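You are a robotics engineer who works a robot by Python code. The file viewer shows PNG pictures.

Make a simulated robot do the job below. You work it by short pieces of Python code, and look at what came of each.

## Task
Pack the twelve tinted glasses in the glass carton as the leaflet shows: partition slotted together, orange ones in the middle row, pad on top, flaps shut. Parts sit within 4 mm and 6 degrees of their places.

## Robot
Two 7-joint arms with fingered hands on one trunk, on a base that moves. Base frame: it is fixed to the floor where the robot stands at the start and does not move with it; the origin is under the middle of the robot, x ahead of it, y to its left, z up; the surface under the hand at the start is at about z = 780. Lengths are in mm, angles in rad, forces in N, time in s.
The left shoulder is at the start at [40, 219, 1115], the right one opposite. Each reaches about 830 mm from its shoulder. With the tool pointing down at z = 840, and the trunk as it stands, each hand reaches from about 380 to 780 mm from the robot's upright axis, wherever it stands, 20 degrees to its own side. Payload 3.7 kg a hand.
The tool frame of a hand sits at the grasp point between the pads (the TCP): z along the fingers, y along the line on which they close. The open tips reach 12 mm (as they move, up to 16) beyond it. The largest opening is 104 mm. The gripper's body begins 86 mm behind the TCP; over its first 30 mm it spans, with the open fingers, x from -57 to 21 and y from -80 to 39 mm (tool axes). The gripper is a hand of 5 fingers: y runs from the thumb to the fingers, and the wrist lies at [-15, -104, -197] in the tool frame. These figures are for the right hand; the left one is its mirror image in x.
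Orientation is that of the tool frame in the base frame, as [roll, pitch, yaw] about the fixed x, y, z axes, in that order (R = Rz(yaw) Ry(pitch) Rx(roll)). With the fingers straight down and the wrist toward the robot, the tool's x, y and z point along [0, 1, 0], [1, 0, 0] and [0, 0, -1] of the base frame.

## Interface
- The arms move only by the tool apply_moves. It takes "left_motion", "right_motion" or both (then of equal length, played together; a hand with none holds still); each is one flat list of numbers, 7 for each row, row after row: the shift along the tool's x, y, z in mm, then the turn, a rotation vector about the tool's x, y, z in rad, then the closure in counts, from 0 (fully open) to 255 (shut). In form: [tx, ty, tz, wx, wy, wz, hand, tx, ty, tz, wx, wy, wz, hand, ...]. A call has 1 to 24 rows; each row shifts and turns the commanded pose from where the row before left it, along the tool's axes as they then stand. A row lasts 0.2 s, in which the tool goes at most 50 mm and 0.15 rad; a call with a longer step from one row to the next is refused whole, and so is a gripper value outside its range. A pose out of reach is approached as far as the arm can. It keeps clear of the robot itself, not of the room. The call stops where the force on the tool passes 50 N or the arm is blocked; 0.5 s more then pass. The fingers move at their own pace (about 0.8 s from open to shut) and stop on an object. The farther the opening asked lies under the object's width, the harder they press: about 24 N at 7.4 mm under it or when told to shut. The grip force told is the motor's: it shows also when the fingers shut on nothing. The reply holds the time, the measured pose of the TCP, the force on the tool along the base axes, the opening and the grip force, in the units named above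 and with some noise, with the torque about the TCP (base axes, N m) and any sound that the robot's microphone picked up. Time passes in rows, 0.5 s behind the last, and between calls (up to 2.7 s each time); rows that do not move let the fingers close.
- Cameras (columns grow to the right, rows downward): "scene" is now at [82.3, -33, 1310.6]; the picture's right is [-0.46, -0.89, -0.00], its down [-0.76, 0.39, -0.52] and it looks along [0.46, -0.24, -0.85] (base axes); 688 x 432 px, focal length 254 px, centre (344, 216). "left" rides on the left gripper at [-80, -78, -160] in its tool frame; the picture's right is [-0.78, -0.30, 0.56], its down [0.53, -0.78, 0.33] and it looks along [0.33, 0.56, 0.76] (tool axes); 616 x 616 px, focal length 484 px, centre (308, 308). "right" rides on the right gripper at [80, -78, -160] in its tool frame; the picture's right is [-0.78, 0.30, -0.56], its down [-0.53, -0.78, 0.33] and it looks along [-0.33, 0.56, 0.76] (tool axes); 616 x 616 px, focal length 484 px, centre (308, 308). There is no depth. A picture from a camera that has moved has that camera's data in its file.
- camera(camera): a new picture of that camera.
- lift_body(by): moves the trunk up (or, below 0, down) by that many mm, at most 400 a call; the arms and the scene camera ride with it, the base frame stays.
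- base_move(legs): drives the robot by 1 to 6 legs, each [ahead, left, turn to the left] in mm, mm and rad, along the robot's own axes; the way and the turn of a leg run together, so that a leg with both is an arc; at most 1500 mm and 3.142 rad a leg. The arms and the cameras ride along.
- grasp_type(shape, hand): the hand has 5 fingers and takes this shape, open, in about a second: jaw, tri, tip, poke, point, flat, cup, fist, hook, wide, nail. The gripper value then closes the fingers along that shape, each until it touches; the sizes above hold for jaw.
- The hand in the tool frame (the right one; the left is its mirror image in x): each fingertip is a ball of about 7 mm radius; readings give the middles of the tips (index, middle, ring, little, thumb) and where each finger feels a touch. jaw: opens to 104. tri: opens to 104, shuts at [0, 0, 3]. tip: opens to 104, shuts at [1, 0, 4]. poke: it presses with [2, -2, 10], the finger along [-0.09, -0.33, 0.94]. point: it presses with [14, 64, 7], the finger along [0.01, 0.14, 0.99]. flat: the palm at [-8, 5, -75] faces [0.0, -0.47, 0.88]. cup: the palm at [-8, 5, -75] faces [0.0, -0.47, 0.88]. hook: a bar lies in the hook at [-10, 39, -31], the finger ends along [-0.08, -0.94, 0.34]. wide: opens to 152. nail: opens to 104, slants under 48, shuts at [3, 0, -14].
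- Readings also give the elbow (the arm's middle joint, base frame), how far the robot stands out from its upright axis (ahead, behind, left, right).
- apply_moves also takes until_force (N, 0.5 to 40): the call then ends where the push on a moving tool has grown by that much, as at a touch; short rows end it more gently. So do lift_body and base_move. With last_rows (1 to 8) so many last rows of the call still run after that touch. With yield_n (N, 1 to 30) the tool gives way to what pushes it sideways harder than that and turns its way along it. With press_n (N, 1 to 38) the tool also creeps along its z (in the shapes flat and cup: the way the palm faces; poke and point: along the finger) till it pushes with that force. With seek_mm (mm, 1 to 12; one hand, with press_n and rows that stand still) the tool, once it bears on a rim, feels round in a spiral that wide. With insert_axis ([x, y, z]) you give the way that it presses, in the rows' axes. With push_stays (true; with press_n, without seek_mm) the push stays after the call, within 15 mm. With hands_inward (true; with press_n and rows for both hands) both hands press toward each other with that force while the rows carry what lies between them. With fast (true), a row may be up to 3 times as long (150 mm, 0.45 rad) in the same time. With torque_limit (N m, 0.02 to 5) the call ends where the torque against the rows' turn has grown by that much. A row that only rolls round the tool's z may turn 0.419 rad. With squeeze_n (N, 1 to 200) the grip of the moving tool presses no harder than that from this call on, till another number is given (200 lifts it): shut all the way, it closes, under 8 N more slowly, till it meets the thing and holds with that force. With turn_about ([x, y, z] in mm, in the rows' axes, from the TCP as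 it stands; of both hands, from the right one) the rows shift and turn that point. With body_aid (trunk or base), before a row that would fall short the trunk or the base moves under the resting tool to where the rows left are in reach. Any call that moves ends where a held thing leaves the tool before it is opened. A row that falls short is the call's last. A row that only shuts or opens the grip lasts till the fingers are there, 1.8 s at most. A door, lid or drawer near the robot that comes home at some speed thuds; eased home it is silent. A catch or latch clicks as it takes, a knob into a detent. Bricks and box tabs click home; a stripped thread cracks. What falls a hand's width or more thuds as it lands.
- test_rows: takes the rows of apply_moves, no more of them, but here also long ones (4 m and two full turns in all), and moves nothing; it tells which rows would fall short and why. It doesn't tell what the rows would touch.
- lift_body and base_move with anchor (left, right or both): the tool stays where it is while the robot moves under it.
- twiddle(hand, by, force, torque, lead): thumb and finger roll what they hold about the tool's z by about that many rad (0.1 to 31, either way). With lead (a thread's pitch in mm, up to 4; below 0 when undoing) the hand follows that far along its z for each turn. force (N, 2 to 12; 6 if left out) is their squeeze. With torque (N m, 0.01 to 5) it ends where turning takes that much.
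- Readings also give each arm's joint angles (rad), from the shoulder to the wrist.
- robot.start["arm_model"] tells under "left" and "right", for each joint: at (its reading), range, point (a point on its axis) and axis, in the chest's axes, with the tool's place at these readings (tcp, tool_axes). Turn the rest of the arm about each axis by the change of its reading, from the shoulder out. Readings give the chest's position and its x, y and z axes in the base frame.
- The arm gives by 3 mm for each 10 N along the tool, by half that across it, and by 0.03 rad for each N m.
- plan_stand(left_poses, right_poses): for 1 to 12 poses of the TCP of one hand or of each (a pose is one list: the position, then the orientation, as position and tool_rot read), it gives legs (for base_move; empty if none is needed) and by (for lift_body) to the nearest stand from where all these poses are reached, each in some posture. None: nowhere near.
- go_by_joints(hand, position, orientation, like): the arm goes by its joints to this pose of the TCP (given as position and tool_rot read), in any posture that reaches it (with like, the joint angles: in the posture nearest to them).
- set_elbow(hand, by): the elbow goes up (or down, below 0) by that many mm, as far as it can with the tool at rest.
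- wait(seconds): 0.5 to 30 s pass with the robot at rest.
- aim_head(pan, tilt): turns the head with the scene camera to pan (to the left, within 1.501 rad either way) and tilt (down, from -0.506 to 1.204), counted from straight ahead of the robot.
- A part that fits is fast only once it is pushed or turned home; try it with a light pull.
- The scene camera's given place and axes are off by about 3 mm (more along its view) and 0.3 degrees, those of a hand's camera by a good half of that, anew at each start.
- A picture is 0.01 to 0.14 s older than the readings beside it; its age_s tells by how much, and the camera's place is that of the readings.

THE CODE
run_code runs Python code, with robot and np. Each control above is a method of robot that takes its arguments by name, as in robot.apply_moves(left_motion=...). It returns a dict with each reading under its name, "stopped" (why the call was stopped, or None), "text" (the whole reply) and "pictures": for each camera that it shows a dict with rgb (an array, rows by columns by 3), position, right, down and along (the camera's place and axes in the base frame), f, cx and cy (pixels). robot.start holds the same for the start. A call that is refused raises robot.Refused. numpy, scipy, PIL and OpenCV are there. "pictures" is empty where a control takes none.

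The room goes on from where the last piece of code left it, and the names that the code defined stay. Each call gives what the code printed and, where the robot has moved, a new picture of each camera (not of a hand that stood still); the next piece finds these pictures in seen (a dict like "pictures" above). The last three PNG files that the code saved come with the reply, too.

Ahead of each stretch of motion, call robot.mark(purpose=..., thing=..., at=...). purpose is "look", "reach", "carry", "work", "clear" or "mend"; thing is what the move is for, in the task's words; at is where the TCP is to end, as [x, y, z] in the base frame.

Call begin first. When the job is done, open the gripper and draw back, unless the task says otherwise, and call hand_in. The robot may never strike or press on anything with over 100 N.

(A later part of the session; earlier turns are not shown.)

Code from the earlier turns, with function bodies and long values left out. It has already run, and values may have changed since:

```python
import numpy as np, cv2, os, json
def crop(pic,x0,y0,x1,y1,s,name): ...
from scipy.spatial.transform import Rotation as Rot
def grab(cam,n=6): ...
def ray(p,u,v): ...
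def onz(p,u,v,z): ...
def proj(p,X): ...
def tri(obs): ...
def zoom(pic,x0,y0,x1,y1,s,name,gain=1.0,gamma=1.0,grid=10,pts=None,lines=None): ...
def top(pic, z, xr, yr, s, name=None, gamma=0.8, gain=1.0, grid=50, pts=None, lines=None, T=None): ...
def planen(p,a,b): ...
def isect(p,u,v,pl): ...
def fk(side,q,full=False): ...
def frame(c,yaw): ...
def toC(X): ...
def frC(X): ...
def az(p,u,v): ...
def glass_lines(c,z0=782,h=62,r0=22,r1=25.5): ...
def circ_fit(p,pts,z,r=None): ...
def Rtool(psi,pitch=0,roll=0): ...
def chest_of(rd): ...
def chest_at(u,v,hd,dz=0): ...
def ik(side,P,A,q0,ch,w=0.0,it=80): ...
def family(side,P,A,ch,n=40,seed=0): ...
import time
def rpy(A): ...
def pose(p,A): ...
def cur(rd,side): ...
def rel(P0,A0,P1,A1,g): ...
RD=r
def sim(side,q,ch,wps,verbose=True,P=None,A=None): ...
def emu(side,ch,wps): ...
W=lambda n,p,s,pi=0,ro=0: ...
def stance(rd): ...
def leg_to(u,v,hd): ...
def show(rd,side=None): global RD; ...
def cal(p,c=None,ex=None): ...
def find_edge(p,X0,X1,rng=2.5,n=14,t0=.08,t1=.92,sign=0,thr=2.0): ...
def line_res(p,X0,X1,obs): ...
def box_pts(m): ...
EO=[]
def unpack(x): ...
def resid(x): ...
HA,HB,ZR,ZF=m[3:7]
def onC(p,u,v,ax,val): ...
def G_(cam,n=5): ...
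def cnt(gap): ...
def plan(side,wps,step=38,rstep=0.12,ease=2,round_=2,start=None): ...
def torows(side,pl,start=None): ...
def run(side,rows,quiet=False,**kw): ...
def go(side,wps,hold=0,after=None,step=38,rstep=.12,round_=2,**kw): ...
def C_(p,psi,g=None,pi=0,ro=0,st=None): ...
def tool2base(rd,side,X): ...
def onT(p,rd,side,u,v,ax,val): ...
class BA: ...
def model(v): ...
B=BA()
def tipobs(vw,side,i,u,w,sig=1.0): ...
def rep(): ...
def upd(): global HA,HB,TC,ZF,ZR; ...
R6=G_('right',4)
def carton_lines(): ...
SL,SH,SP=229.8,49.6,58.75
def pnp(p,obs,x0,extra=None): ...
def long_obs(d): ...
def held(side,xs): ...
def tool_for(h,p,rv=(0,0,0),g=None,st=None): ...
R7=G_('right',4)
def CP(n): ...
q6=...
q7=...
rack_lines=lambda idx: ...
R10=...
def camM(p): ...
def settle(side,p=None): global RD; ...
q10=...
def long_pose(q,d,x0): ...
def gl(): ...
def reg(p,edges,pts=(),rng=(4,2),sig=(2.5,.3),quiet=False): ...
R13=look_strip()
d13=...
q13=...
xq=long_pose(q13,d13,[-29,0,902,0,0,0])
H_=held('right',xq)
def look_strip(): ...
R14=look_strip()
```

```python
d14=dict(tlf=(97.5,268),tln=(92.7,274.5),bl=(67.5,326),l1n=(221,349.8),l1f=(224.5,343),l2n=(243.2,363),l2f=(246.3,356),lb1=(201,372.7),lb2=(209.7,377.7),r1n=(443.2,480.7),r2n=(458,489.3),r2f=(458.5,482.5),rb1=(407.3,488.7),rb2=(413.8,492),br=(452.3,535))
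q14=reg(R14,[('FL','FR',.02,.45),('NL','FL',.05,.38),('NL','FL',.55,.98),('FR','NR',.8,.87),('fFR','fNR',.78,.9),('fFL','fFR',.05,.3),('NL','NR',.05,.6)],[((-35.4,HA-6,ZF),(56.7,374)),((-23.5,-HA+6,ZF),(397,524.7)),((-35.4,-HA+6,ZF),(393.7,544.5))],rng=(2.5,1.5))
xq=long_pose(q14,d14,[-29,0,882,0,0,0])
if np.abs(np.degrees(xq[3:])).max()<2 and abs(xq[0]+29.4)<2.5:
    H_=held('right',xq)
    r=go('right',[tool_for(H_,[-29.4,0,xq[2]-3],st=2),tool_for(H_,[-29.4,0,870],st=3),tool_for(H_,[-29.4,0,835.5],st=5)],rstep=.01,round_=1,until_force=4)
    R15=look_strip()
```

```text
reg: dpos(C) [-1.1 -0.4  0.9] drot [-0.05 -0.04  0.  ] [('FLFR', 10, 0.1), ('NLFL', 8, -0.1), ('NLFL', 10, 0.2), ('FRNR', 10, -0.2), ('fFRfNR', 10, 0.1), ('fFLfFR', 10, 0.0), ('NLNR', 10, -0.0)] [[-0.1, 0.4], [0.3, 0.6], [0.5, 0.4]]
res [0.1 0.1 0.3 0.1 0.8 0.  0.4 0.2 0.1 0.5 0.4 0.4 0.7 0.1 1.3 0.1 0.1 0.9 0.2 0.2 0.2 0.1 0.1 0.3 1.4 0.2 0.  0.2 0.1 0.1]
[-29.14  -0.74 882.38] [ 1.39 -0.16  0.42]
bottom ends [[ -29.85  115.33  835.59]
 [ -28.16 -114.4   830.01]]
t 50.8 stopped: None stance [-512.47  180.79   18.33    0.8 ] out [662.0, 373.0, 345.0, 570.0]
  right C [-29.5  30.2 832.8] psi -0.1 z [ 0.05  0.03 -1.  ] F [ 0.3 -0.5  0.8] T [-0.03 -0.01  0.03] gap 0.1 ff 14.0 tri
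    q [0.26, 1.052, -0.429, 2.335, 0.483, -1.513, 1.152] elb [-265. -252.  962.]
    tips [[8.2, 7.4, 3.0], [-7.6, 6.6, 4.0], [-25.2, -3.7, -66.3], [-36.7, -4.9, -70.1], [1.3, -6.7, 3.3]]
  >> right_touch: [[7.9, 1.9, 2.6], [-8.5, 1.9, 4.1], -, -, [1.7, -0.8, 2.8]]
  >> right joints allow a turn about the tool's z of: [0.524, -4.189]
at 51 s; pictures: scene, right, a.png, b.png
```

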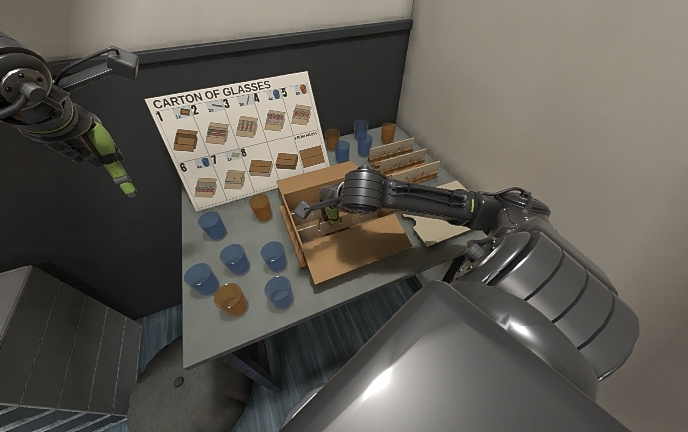

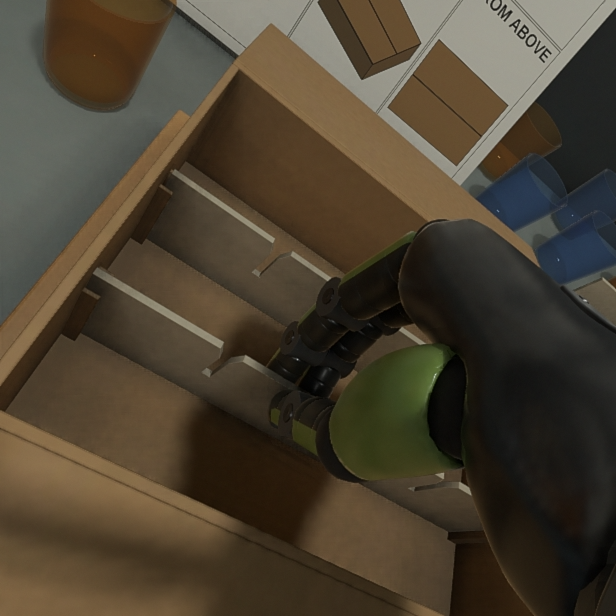

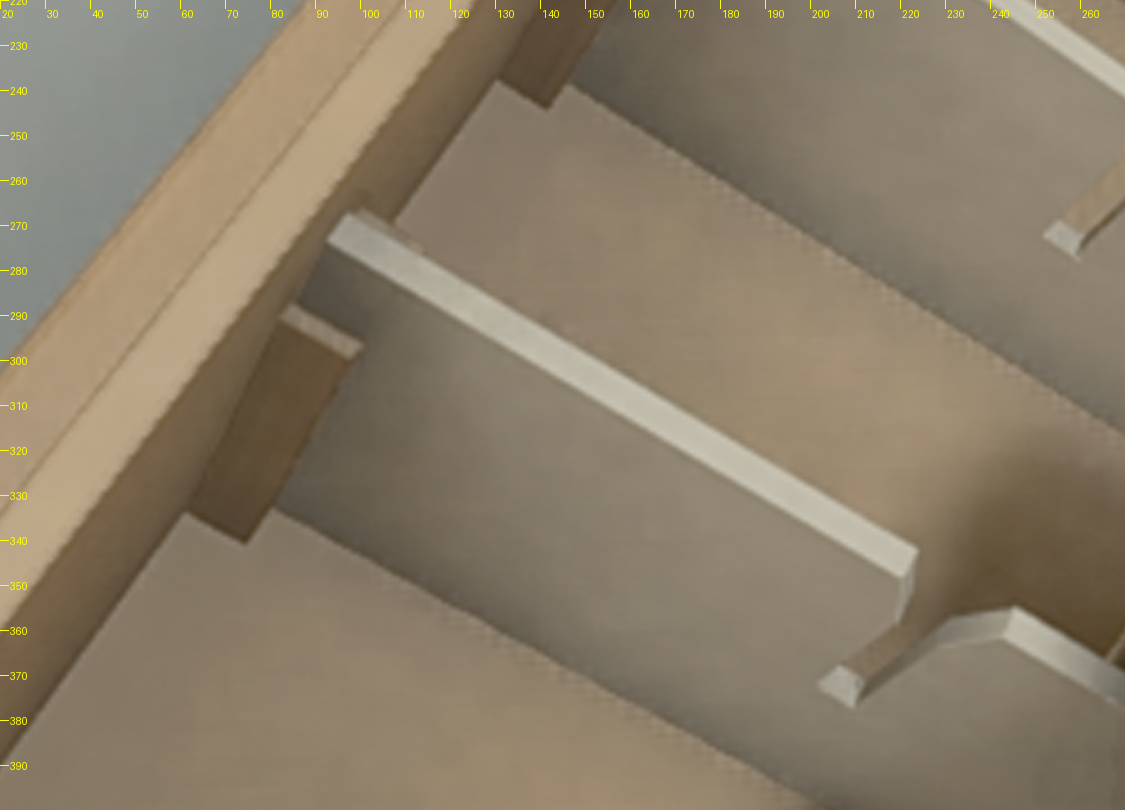

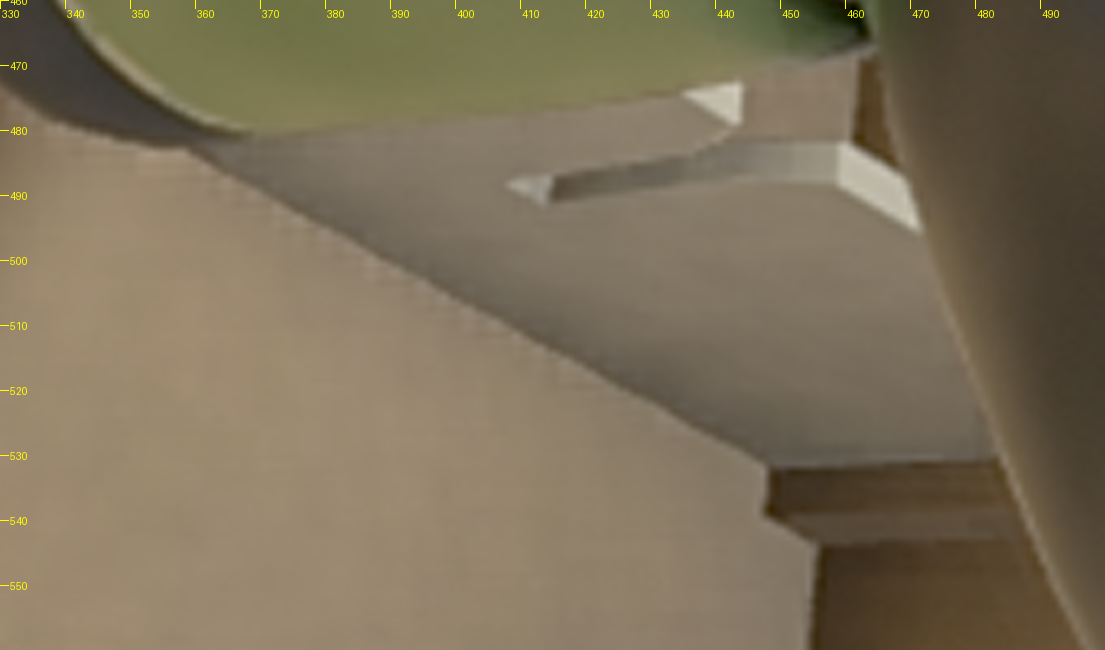

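```python
robot.mark(purpose='clear',thing='second long partition strip',at=[*map(float,frC([-29.5,30,890]))])
run('right',[[0,0,0,0,0,0,cnt(16)]],quiet=True)
P,A=cur(RD,'right')
robot.mark(purpose='reach',thing='short partition strip',at=[*map(float,frC([58.3,-284.2,832]))])
r=go('right',[(P+[0,0,20],A,cnt(16),14),C_([-27,20,890],0,cnt(16),st=28),C_([50,-255,890],0),C_([58.3,-284.2,872],0,st=22),C_([58.3,-284.2,851],0,st=14)],hold=2)
R16=G_('right',3);r16=cal(R16)
zoom(r16,40,130,520,616,2.4,'a.png',gamma=0.55,grid=20,pts=tool2base(RD,'right',RD['right_fingertips']),lines=rack_lines([0,2,4]))
```

```text
t 56.5 stopped: None stance [-510.57  180.29   18.33    1.8 ] out [662.0, 372.0, 345.0, 690.0]
  right C [  58.  -285.6  849.3] psi -0.1 z [-0. -0. -1.] F [-0.4 -0.1  0.8] T [ 0.01  0.   -0.01] gap 16.9 ff 0.0 tri
    q [-0.356, 1.166, 0.593, 1.553, 1.126, -1.114, 0.084] elb [-336. -304. 1003.]
    tips [[7.1, 14.7, 4.1], [-8.8, 15.6, 3.9], [-25.5, -7.0, -56.7], [-35.5, -8.6, -61.8], [-0.3, -15.7, 2.9]]
  >> left_mean force: [-0.15, -0.04, -0.28]
  >> right_mean force: [-0.03, 0.17, -0.44]
  >> right joints allow a turn about the tool's z of: [2.793, -1.396]
at 56 s; pictures: scene, right, a.png
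```

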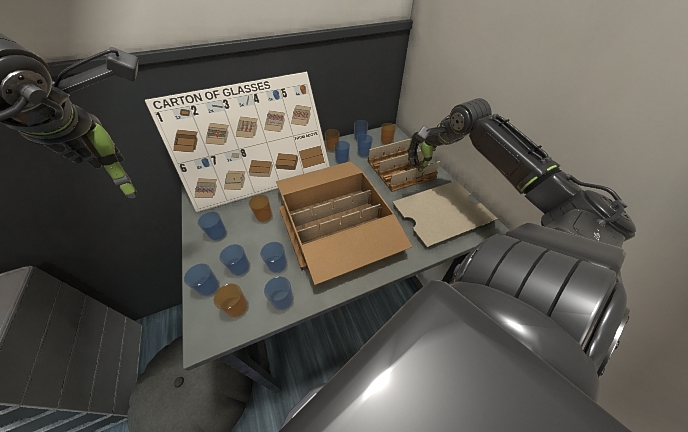

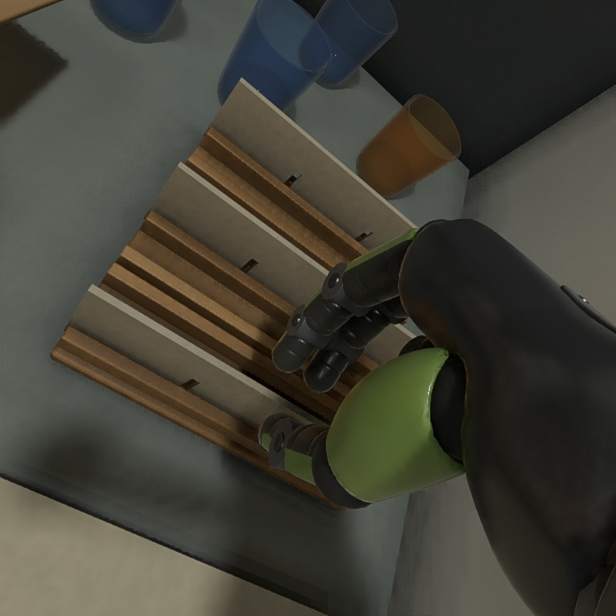

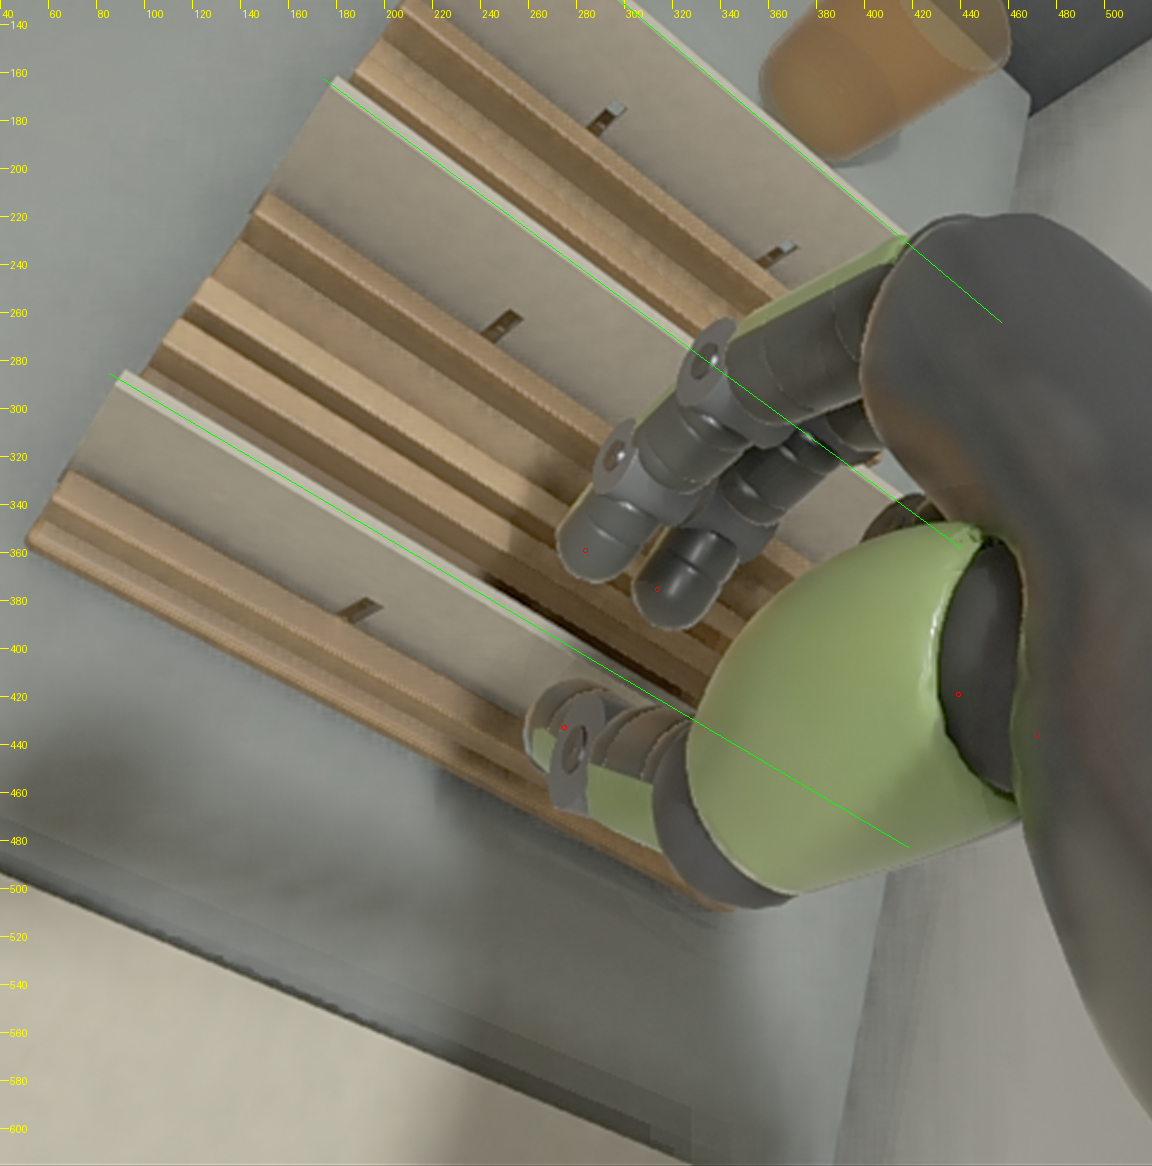

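```python
def pick_short_and_bring(p,vt):
    r=go('right',[C_([p[0],p[1],832.3],0,cnt(16))],step=5,round_=1,until_force=3.5)
    if r['stopped'] or 'right_touch' in r['text']: return None
    r=run('right',[[0,0,0,0,0,0,255]],squeeze_n=18)
    p=toC(RD['right_position'])
    robot.mark(purpose='carry',thing='short partition strip',at=[*map(float,frC([0,vt,830]))])
    r=go('right',[C_([p[0],p[1],858],0,255,st=12),C_([p[0],p[1],903],0,st=25),C_([p[0]*.65,-205,922],16),C_([0,vt,920],72),C_([0,vt,891.5],72,st=10)],hold=2,rstep=.13)
    p=G_('right',4);zoom(cal(p),0,100,516,616,2.6,'a.png',gamma=0.55,grid=20,lines=carton_lines());return p
R17=pick_short_and_bring([58.3,-285.6],58.75)
```

```text
t 57.8 stopped: None stance [-510.55  180.19   18.33    1.8 ] out [662.0, 372.0, 345.0, 690.0]
  right C [  59.  -284.7  833.5] psi -0.1 z [-0. -0. -1.] F [ 0.8  0.7 -0.5] T [ 0.01 -0.03  0.01] gap 16.9 ff 0.1 tri
    q [-0.349, 1.148, 0.557, 1.539, 1.114, -1.079, 0.077] elb [-339. -299.  997.]
    tips [[7.1, 14.7, 4.1], [-8.8, 15.6, 3.9], [-25.5, -7.0, -56.7], [-35.5, -8.6, -61.8], [-0.3, -15.7, 2.9]]
  >> right joints allow a turn about the tool's z of: [2.793, -1.396]
t 58.9 stopped: None stance [-510.67  180.27   18.33    1.8 ] out [662.0, 372.0, 345.0, 691.0]
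  right C [  59.3 -285.   833. ] psi -0.1 z [-0. -0. -1.] F [-0.  -0.6  0.1] T [0.   0.   0.02] gap 0.1 ff 17.6 tri
    q [-0.347, 1.148, 0.555, 1.538, 1.115, -1.077, 0.075] elb [-339. -299.  997.]
    tips [[7.1, 7.6, 3.8], [-7.7, 7.2, 3.3], [-25.6, -7.2, -56.9], [-35.2, -7.8, -62.4], [-0.5, -6.9, 2.4]]
  >> left_mean force: [0.01, -0.16, -0.04]
  >> right_mean force: [0.06, 0.12, 0.1]
  >> right_touch: [[8.3, 2.3, 4.7], [-7.3, 1.9, 4.4], -, -, [-0.2, -1.5, 3.0]]
  >> right joints allow a turn about the tool's z of: [2.793, -1.396]
t 63.2 stopped: None stance [-511.71  181.72   18.33    2.5 ] out [662.0, 372.0, 345.0, 579.0]
  right C [ -1.2  58.2 891. ] psi 72.1 z [ 0.    0.01 -1.  ] F [0.4 0.3 0.3] T [ 0.01  0.   -0.03] gap 0.1 ff 18.0 tri
    q [-0.806, 2.018, 0.517, 1.906, 2.164, -0.576, -0.635] elb [-205. -242. 1204.]
    tips [[8.3, 6.8, 4.3], [-8.3, 5.3, 3.5], [-25.2, -4.9, -64.6], [-37.2, -4.7, -71.2], [1.7, -5.7, 3.3]]
  >> left_mean force: [0.09, -0.11, -0.06]
  >> right_mean force: [-0.08, 0.08, -0.31]
  >> right_touch: [[8.1, 2.1, 3.7], [-8.2, 1.4, 3.7], -, -, [-0.5, -2.1, 2.6]]
  >> right joints allow a turn about the tool's z of: [0.349, -1.92]
at 63 s; pictures: scene, right, a.png
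```

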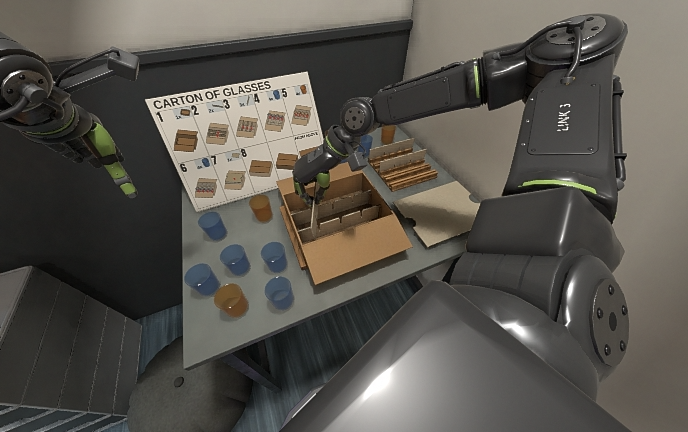

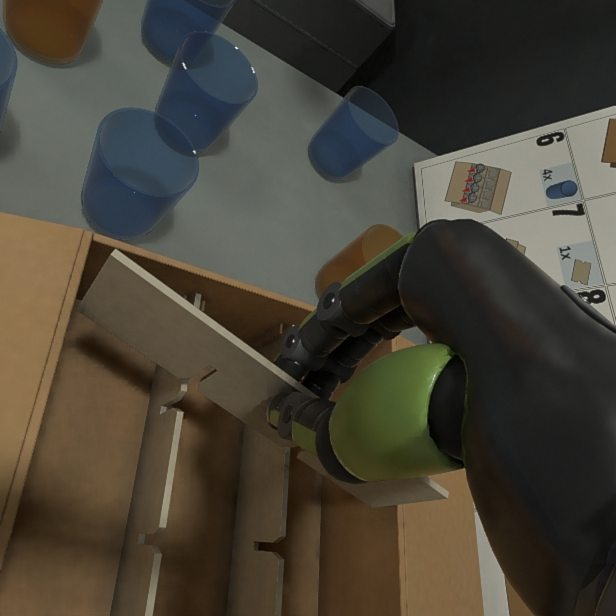

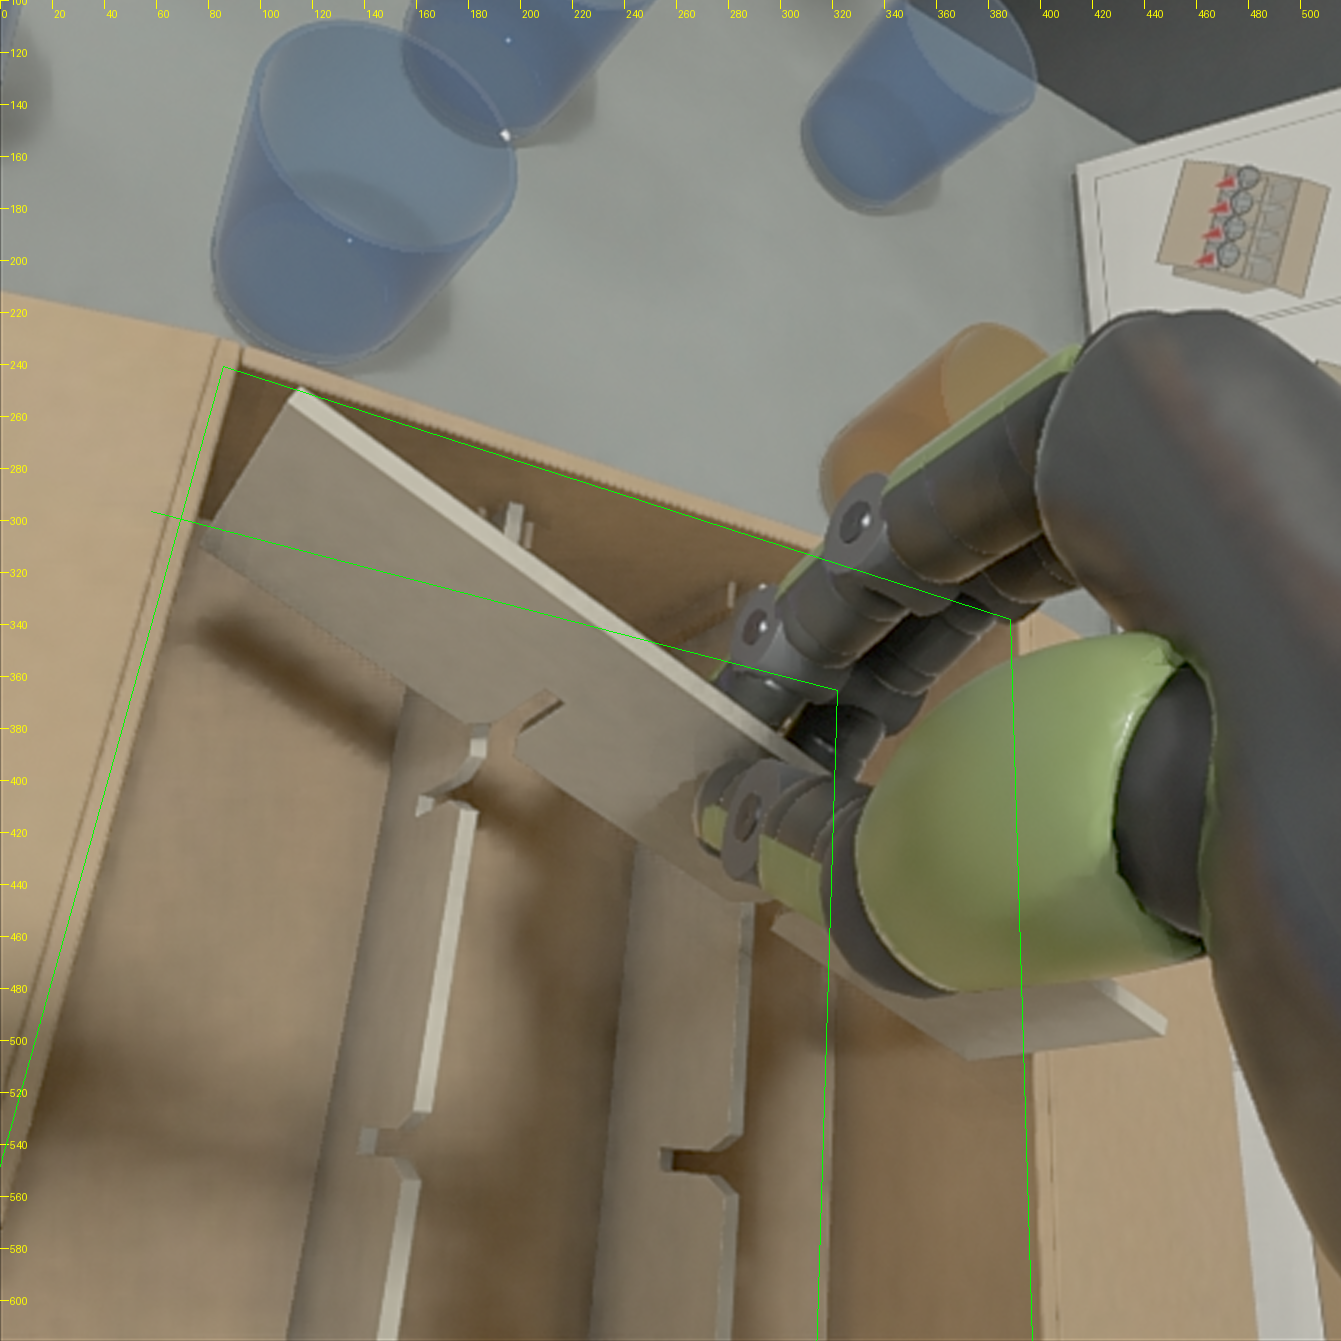

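```python
r17=cal(R17)
zoom(r17,60,220,290,430,5.5,'a.png',gamma=0.55);zoom(r17,230,420,470,580,5.5,'b.png',gamma=0.55)
```

```text
at 63 s; pictures: a.png, b.png
```

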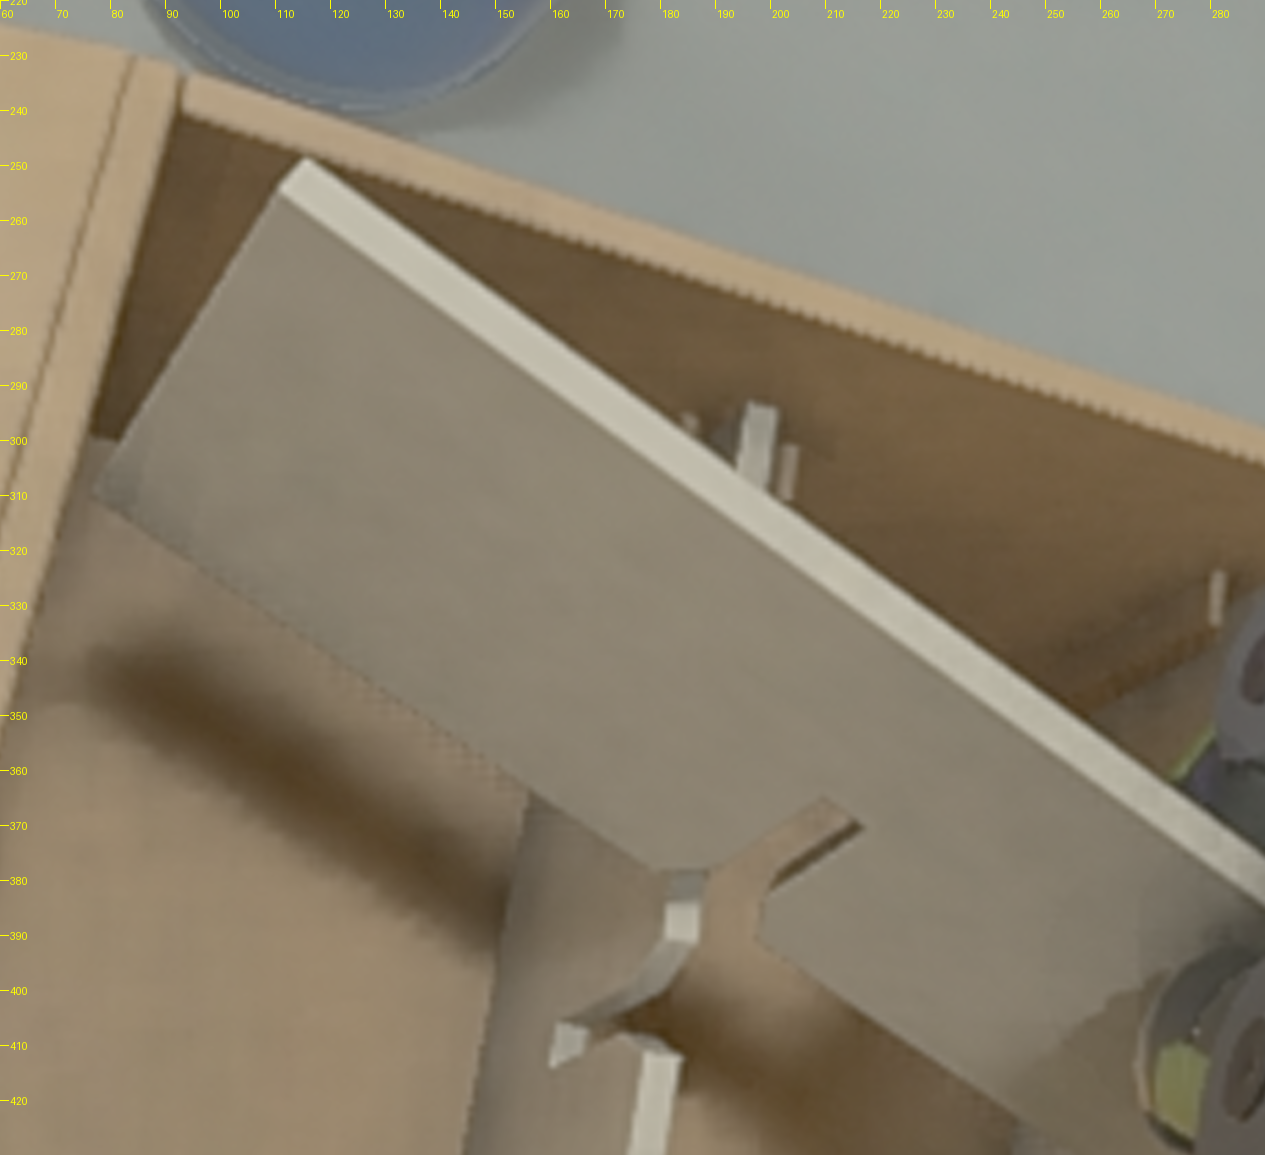

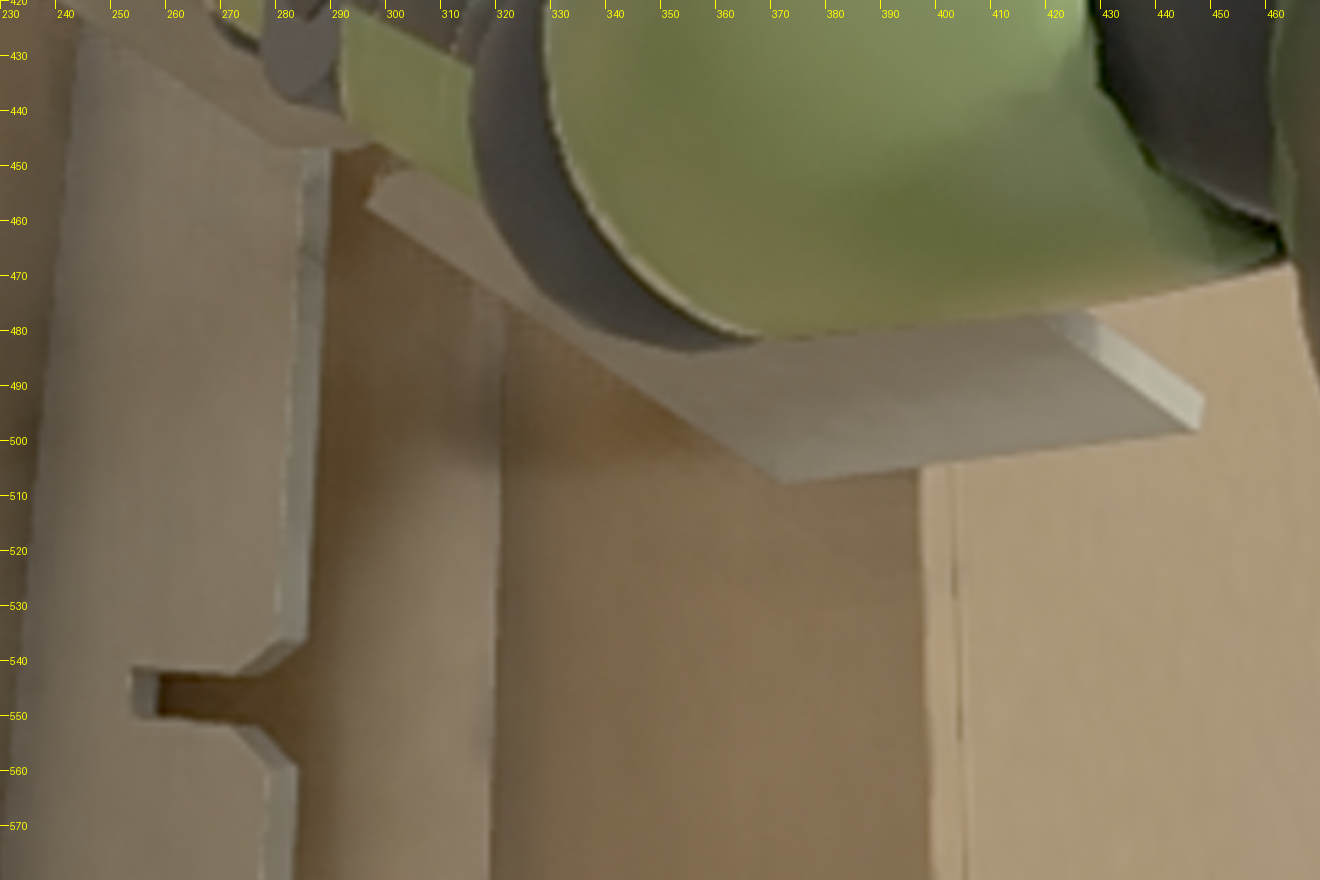

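```python
_model0=model
def model(v):
    D=_model0(v);b=v['box'];T=frame(b[:2],np.radians(b[2]));f=lambda u,w,z:T[:3,:3]@[u,w,z]+T[:3,3]
    for n,su,sv in[('FL',1,1),('FR',1,-1),('NR',-1,-1),('NL',-1,1)]:D['w'+n]=f(su*b[4],sv*b[3],v['zs'][0])
    g=v['guide']
    for n,u in(('a',g[0]+g[1]),('b',g[0]-g[1]),('c',-g[0]+g[1]),('d',-g[0]-g[1])):
        D['gL'+n]=f(u,b[3]-g[2],b[6]);D['gR'+n]=f(u,-b[3]+g[2],b[6])
    return D
B.par('zs',[854.]);B.par('guide',[29.4,6,6],[1,1,1])
B.obs=[o for o in B.obs if not(o[0][2:] in('FL','FR','NL','NR','FRNR','NLFL'))]
for vw,a,b,o in EO:
    if (a,b) in(('FR','NR'),('NL','FL')):B.edge(vw,'w'+a,'w'+b,o[::2],.4)
for n in list(B.views):B.pr['e'+n]=(np.zeros(6),np.array([.7,.7,.7,.1,.1,.1]))
NEW={'R6':(R6,q6,[('FL','FR',.02,.25),('NL','FL',.35,.6),('NL','FL',.87,.98),('FR','NR',.35,.55),('fFR','fNR',.45,.6)],{'gLb':(48.5,379),'gRa':(360,514),'gRb':(356,531.5)}),
'R7':(R7,q7,[('FL','FR',.02,.35),('NL','FL',.45,.98),('FR','NR',.35,.55),('fFR','fNR',.45,.6),('fFL','fFR',.05,.2)],{'gLb':(40.5,364.7),'gRa':(373.5,508.5),'gRb':(369.8,527)}),
'Ra':(R10,q10,[('FL','FR',.02,.45),('NL','FL',.05,.25),('NL','FL',.6,.98),('FR','NR',.7,.85),('fFR','fNR',.75,.9),('fFL','fFR',.05,.3),('NL','NR',.05,.6)],{'gLd':(50,374.7),'gRc':(354.3,512),'gRd':(350.3,529.3)}),
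'Rb':(R13,q13,[('FL','FR',.02,.45),('NL','FL',.05,.28),('NL','FL',.62,.98),('FR','NR',.72,.85),('fFR','fNR',.78,.9),('fFL','fFR',.05,.3),('fNL','fFL',.05,.25),('NL','NR',.05,.6)],{'gLd':(62.3,385),'fFL':(159.3,226),'gRc':(392.7,525),'gRd':(389.5,544)})}
q17=reg(R17,[('NL','FL',.05,.6),('NL','NR',.03,.45),('FL','FR',.45,.65),('fFL','fFR',.45,.65)],[((-HB,HA,ZR),(91.5,240)),((29.4,0,ZF+SH-25),(256.2,545.7))],rng=(3,1.5))
NEW['Rc']=(R17,q17,[('NL','FL',.05,.6),('NL','NR',.03,.45),('FL','FR',.45,.65),('fFL','fFR',.45,.65)],{})
for k,(p,q,ed,pts) in NEW.items():
    B.view(k,p);B.pr['e'+k]=(np.zeros(6),np.array([.8,.8,.8,.12,.12,.12]))
    for a,b,t0,t1 in ed:
        o=find_edge(q,CP(a),CP(b),rng=2,n=5,t0=t0,t1=t1,thr=1)
        if a[0]!='f' and a[1]==b[1]:a,b='w'+a,'w'+b
        if len(o):B.edge(k,a,b,o,.4)
    for n,u in pts.items():B.pt(k,n,*u)
t=time.time();B.solve();rep();print(time.time()-t,{n:B.v['e'+n] for n in B.views})
```

```text
reg: dpos(C) [-1.5 -1.1 -0.5] drot [0.01 0.09 0.04] [('NLFL', 10, 0.0), ('NLNR', 10, 0.1), ('FLFR', 8, -0.1), ('fFLfFR', 9, 0.0)] [[-0.2, -0.2], [0.6, 0.2]]
cscene [ 0.34  0.88 -1.   -0.02 -0.13  0.34] +- [1.14 1.27 1.31 0.11 0.11 0.12]
cright [ 0.39 -0.89 -4.1  -0.29  0.12 -0.1 ] +- [0.41 0.49 0.93 0.1  0.09 0.1 ]
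cleft [-0.  0. -0.  0. -0.  0.] +- [1.8  1.8  3.   0.18 0.18 0.18]
box [ 374.2  -176.71   -9.09  116.08   86.64  855.2   786.84] +- [0.64 0.56 0.12 0.27 0.26 1.   1.1 ]
pad [ 240.44 -442.63   -9.16  114.07   84.85  800.91] +- [0.72 0.95 0.13 0.34 0.29 1.18]
strip [839.31 789.97 230.06 171.32   1.27] +- [0.65 0.8  0.85 0.66 1.42]
su [201.79 165.7  129.6   93.88  58.19] +- [0.78 0.67 0.6  0.51 0.47]
sv [-284.46 -284.36 -284.28 -284.12 -284.22] +- [0.64 0.64 0.64 0.63 0.61]
Xflap [ 529.74 -322.2   833.04] +- [1.42 0.87 1.81]
zs [855.41] +- [0.99]
guide [29.27  5.94  6.04] +- [0.15 0.08 0.12]
9.454753637313843 {'S0': array([-0.16,  0.02,  0.14,  0.03,  0.01,  0.02]), 'W0': array([ 0.01, -0.08, -0.02,  0.  ,  0.  , -0.02]), 'S1': array([ 0.06,  0.02, -0.12, -0.01, -0.02, -0.01]), 'R0': array([-0.68,  0.19,  0.01, -0.  ,  0.1 ,  0.  ]), 'R1': array([ 0.33,  0.31, -0.64,  0.04,  0.  , -0.02]), 'R2': array([ 0.48, -0.1 , -0.19,  0.04,  0.04, -0.01]), 'R3': array([-0.  , -0.05,  0.27, -0.02, -0.07, -0.03]), 'R4': array([ 0.48, -0.24, -0.1 ,  0.01,  0.  ,  0.03]), 'R6': array([-0.33, -0.1 ,  0.11, -0.  , -0.01, -0.05]), 'R7': array([ 0.57, -0.84,  0.64, -0.08, -0.  ,  0.05]), 'Ra': array([-0.03,  0.54, -0.15, -0.04, -0.01,  0.06]), 'Rb': array([-0.11,  0.37,  1.11, -0.05, -0.05, -0.01]), 'Rc': array([-1.43, -0.19, -0.94, -0.03,  0.07, -0.01])}
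at 63 s; pictures: none, as the robot has not moved
```

```python
upd();SS=171.3
def short_obs(d):
    K={'tlf':(1.5,SS/2,0),'tln':(-1.5,SS/2,0),'bl':(-1.5,SS/2,-SH),'l1':(-1.5,29.4+4.8,-SH),'l2':(-1.5,29.4-4.8,-SH),'lt1':(-1.5,29.4+1.75,-24.5),'lt2':(-1.5,29.4-1.75,-24.5),
    'r1':(-1.5,-29.4+4.8,-SH),'r2':(-1.5,-29.4-4.8,-SH),'br':(-1.5,-SS/2,-SH),'trn':(-1.5,-SS/2,0),'trf':(1.5,-SS/2,0)}
    return [(K[k],v) for k,v in d.items()]
def short_pose(q,d,x0):
    xq=pnp(q,short_obs(d),x0);Rs=Rot.from_rotvec(xq[3:]).as_matrix()
    print(xq[:3],'yaw,roll(lean),inplane',Rot.from_matrix(Rs).as_euler('ZYX',degrees=True))
    print('bottom ends',np.array([[0,SS/2,-SH],[0,-SS/2,-SH]])@Rs.T+xq[:3]);return xq
d17=dict(tlf=(115.3,248),tln=(110.5,254),bl=(76.3,310),l1=(180,378.5),l2=(197.5,391),lt1=(210,365),lt2=(217,370),r1=(280,446.5),r2=(296.3,457.7),br=(372,507.7),trn=(448,498.3),trf=(449,492.3))
q17=reg(R17,[('NL','FL',.05,.6),('NL','NR',.03,.45),('FL','FR',.45,.65),('fFL','fFR',.45,.65)],[((-HB,HA,ZR),(91.5,240)),((29.3,0,ZF+SH-25),(256.2,545.7))],rng=(3,1.5))
xq=short_pose(q17,d17,[0,58,898,0,0,1.25])
print('slots',[onC(q17,*p,2,ZF+SH).round(1) for p in[(183.7,391.2),(180.5,411.3),(283.2,536),(281,558.7),(198.5,293.7)]])
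H_=held('right',xq);RZ=lambda a,ip=0,ln=0:Rot.from_euler('ZYX',[a,ln,ip],degrees=True).as_matrix()
wp=[tool_for(H_,[0,58.75,896],RZ(90)),tool_for(H_,[0,58.75,836],RZ(90))]
sim('right',np.array(RD['right_joint angles']),chest_of(RD),[('a',*wp[0][:2]),('b',*wp[1][:2])])
print(robot.test_rows(right_motion=sum(torows('right',wp[:1]),[]) if False else rel(*cur(RD,'right'),*wp[0][:2],255)+rel(*wp[0][:2],*wp[1][:2],255))['text'])
```

```text
reg: dpos(C) [-1.3 -0.5 -1.1] drot [-0.04  0.05  0.04] [('NLFL', 10, -0.0), ('NLNR', 10, 0.1), ('FLFR', 8, -0.0), ('fFLfFR', 9, 0.0)] [[-0.2, -0.3], [0.4, -0.0]]
res [0.4 0.3 0.2 0.2 0.2 0.5 0.6 0.1 0.4 0.5 0.5 0.7 0.6 0.5 1.1 0.3 0.  0.7 0.1 0.2 0.1 0.1 0.  0.4]
[ -4.04  57.68 899.  ] yaw,roll(lean),inplane [67.27  3.8  -0.51]
bottom ends [[-83.91  87.52 848.75]
 [ 74.11  21.43 850.28]]
slots [array([-29.8,  64.6, 836.4]), array([-29.8,  55.1, 836.4]), array([ 29.5,   5.1, 836.4]), array([ 29.1,  -4.5, 836.4]), array([-30. , 115.8, 836.4])]
a          [-1.09  2.02  0.8   1.67  2.48 -0.87 -1.28] elb [-185. -234. 1174.] vmin -244 err 0.0 marg 0.06
b          [-1.12  2.14  0.58  1.63  2.74 -0.71 -1.55] elb [-164. -208. 1179.] vmin -231 err 0.1 marg 0.03
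every row is in reach
right fingertips at the last pose, as now bent (base frame): [[379.0, -111.0, 826.0], [395.0, -113.0, 825.0], [411.0, -129.0, 894.0], [423.0, -131.0, 900.0], [385.0, -124.0, 826.0]]
at 63 s; pictures: scene
```

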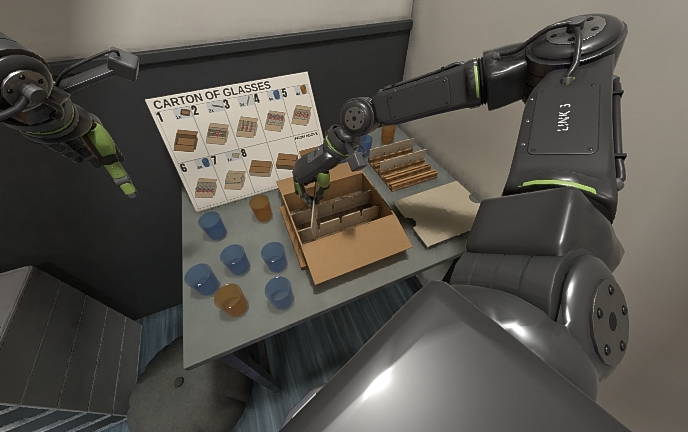

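```python
r=go('right',[tool_for(H_,[0,58.8,896],RZ(76),st=4),tool_for(H_,[0,59.4,893],RZ(89.7),st=4)],rstep=.06,round_=1.5,hold=2)
def look_short():
    p=G_('right',4);c=cal(p)
    zoom(c,50,220,280,430,4.5,'a.png',gamma=0.55);zoom(c,230,420,470,580,4.5,'b.png',gamma=0.55);return p
R18=look_short()
```

```text
t 65.5 stopped: None stance [-511.58  181.37   18.33    2.5 ] out [662.0, 372.0, 345.0, 574.0]
  right C [  2.8  60.8 886.3] psi 94.5 z [-0.01  0.07 -1.  ] F [0.3 1.5 0.5] T [ 0.04 -0.    0.04] gap 0.1 ff 18.6 tri
    q [-1.087, 2.018, 0.798, 1.689, 2.477, -0.857, -1.262] elb [-188. -235. 1173.]
    tips [[8.3, 6.8, 4.3], [-8.3, 5.3, 3.5], [-25.2, -4.9, -64.6], [-37.2, -4.7, -71.2], [0.5, -5.4, 3.0]]
  >> left_mean force: [-0.26, 0.02, -0.06]
  >> right_mean force: [-0.27, -0.11, 0.19]
  >> right_touch: [[7.4, 2.7, 3.8], [-7.9, 0.6, 3.3], -, -, [0.2, -2.7, 3.3]]
  >> right joints allow a turn about the tool's z of: [0.873, -1.396]
at 66 s; pictures: scene, right, a.png, b.png
```

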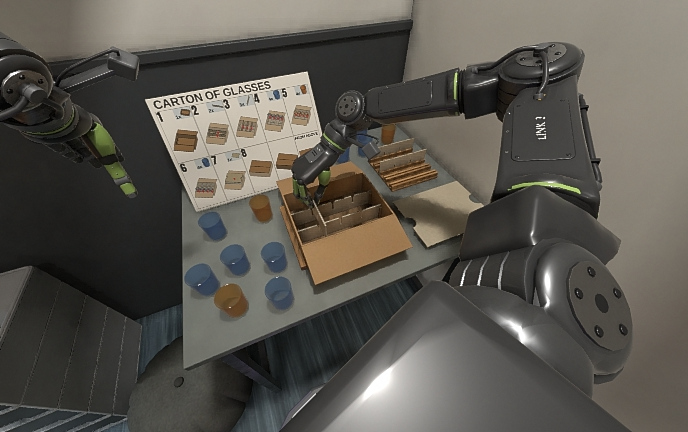

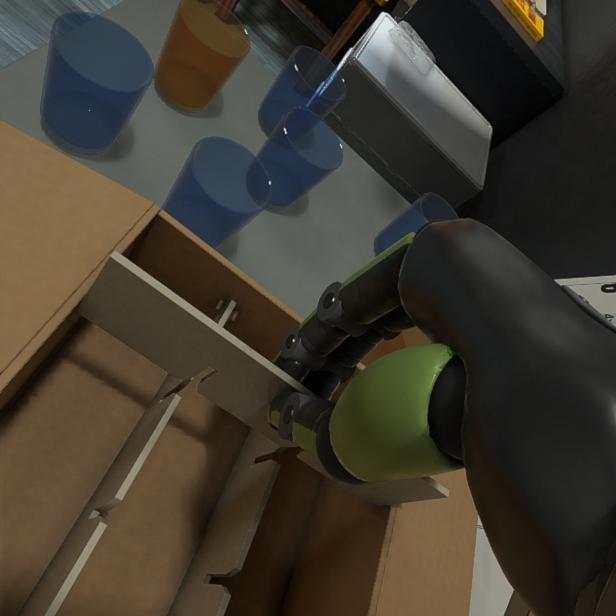

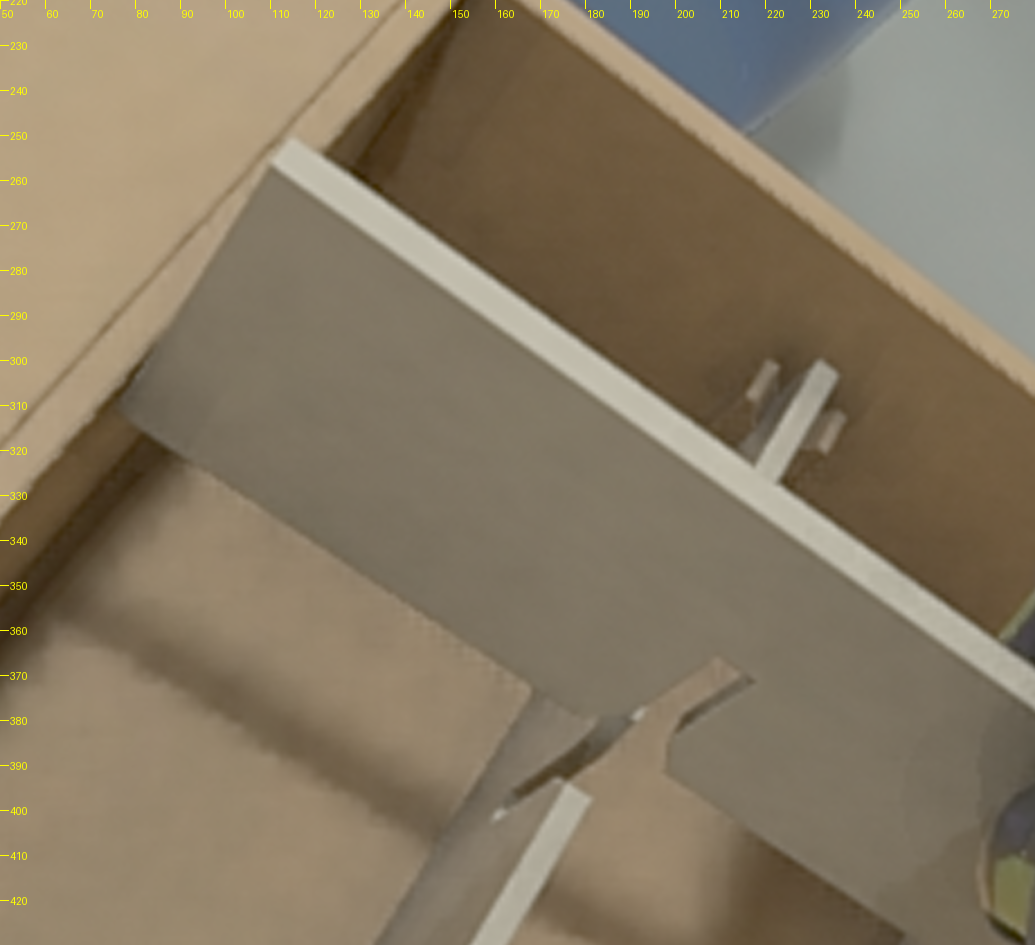

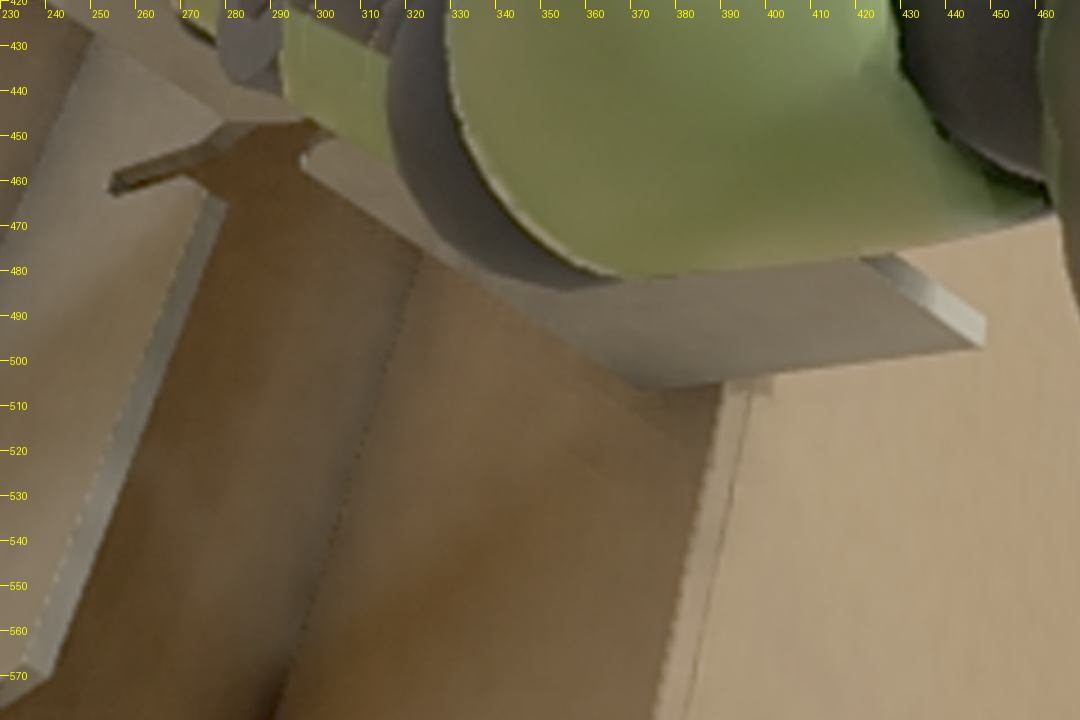

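```python
d18=dict(tlf=(114.3,250),tln=(109.5,256),bl=(76.3,311.7),l1=(181,380),l2=(197.7,391.7),lt1=(210,365.8),lt2=(217.3,371),r1=(280,447),r2=(296.5,457.5),br=(372.5,506.5),trn=(448.3,497),trf=(449.2,490.7))
q18=reg(R18,[('NL','FL',.05,.6),('NL','NR',.03,.15),('NL','NR',.3,.45),('FL','FR',.33,.55)],[((-HB,HA,ZR),(160,209.5))],rng=(4,1.5))
xq=short_pose(q18,d18,[0,58,893,0,0,1.57])
print('slots',[onC(q18,*p,2,ZF+SH).round(1) for p in[(178.3,395.5),(278,464),(234,301.5)]])
def insert_short(xq,vt,yaw=89.9):
    H_=held('right',xq)
    r=go('right',[tool_for(H_,[0,vt,xq[2]-4],RZ(yaw),st=2.5),tool_for(H_,[0,vt,876],RZ(yaw),st=3),tool_for(H_,[0,vt,835.3],RZ(yaw),st=4.5)],rstep=.012,round_=1,until_force=5)
    return look_short()
e=Rot.from_rotvec(xq[3:]).as_euler('ZYX',degrees=True)
if abs(e[0]-90)<2.5 and abs(xq[1]-59)<3: R19=insert_short(xq,59.2)
```

```text
reg: dpos(C) [-0.5 -3.3  0.6] drot [-0.15  0.03 -0.02] [('NLFL', 10, -0.1), ('NLNR', 10, -0.1), ('NLNR', 9, -0.1), ('FLFR', 6, 0.1)] [[0.9, -0.7]]
res [0.6 0.3 0.5 0.1 0.1 0.2 1.4 0.4 0.4 0.4 0.6 0.8 1.  0.3 1.5 0.1 0.3 0.6 0.3 0.5 0.1 0.  0.  0.2]
[ -0.54  56.37 892.58] yaw,roll(lean),inplane [89.99  0.08 -0.08]
bottom ends [[-86.12  56.31 842.85]
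 [ 85.18  56.29 843.1 ]]
slots [array([-30.2,  51.1, 836.4]), array([ 28.9,  49.5, 836.4]), array([-30. , 111.9, 836.4])]
t 68.8 stopped: stopped in row 14 (right hand): the force on the tool changed by as much as was asked; the commanded pose now lies on the row's line, as far along as the tool got stance [-510.81  180.99   18.33   -0.8 ] out [662.0, 373.0, 345.0, 567.0]
  right C [  3.8  64.6 851. ] psi 94.4 z [-0.01  0.07 -1.  ] F [-0.5 -0.8  3. ] T [-0.04 -0.02 -0.01] gap 0.1 ff 17.7 tri
    q [-1.121, 2.073, 0.709, 1.669, 2.571, -0.764, -1.375] elb [-176. -221. 1174.]
    tips [[10.0, 6.2, 3.9], [-9.9, 6.5, 3.9], [-25.2, -4.9, -64.6], [-37.2, -4.7, -71.2], [0.7, -5.4, 3.2]]
  >> right_touch: [[9.4, 2.0, 3.0], [-10.4, 1.7, 2.6], -, -, [0.6, -2.1, 2.7]]
  >> right joints allow a turn about the tool's z of: [1.047, -1.047]
  >> stopped in row 14 (right hand): the force on the tool changed by as much as was asked; the commanded pose now lies on the row's line, as far along as the tool got
at 69 s; pictures: scene, right, a.png, b.png
```

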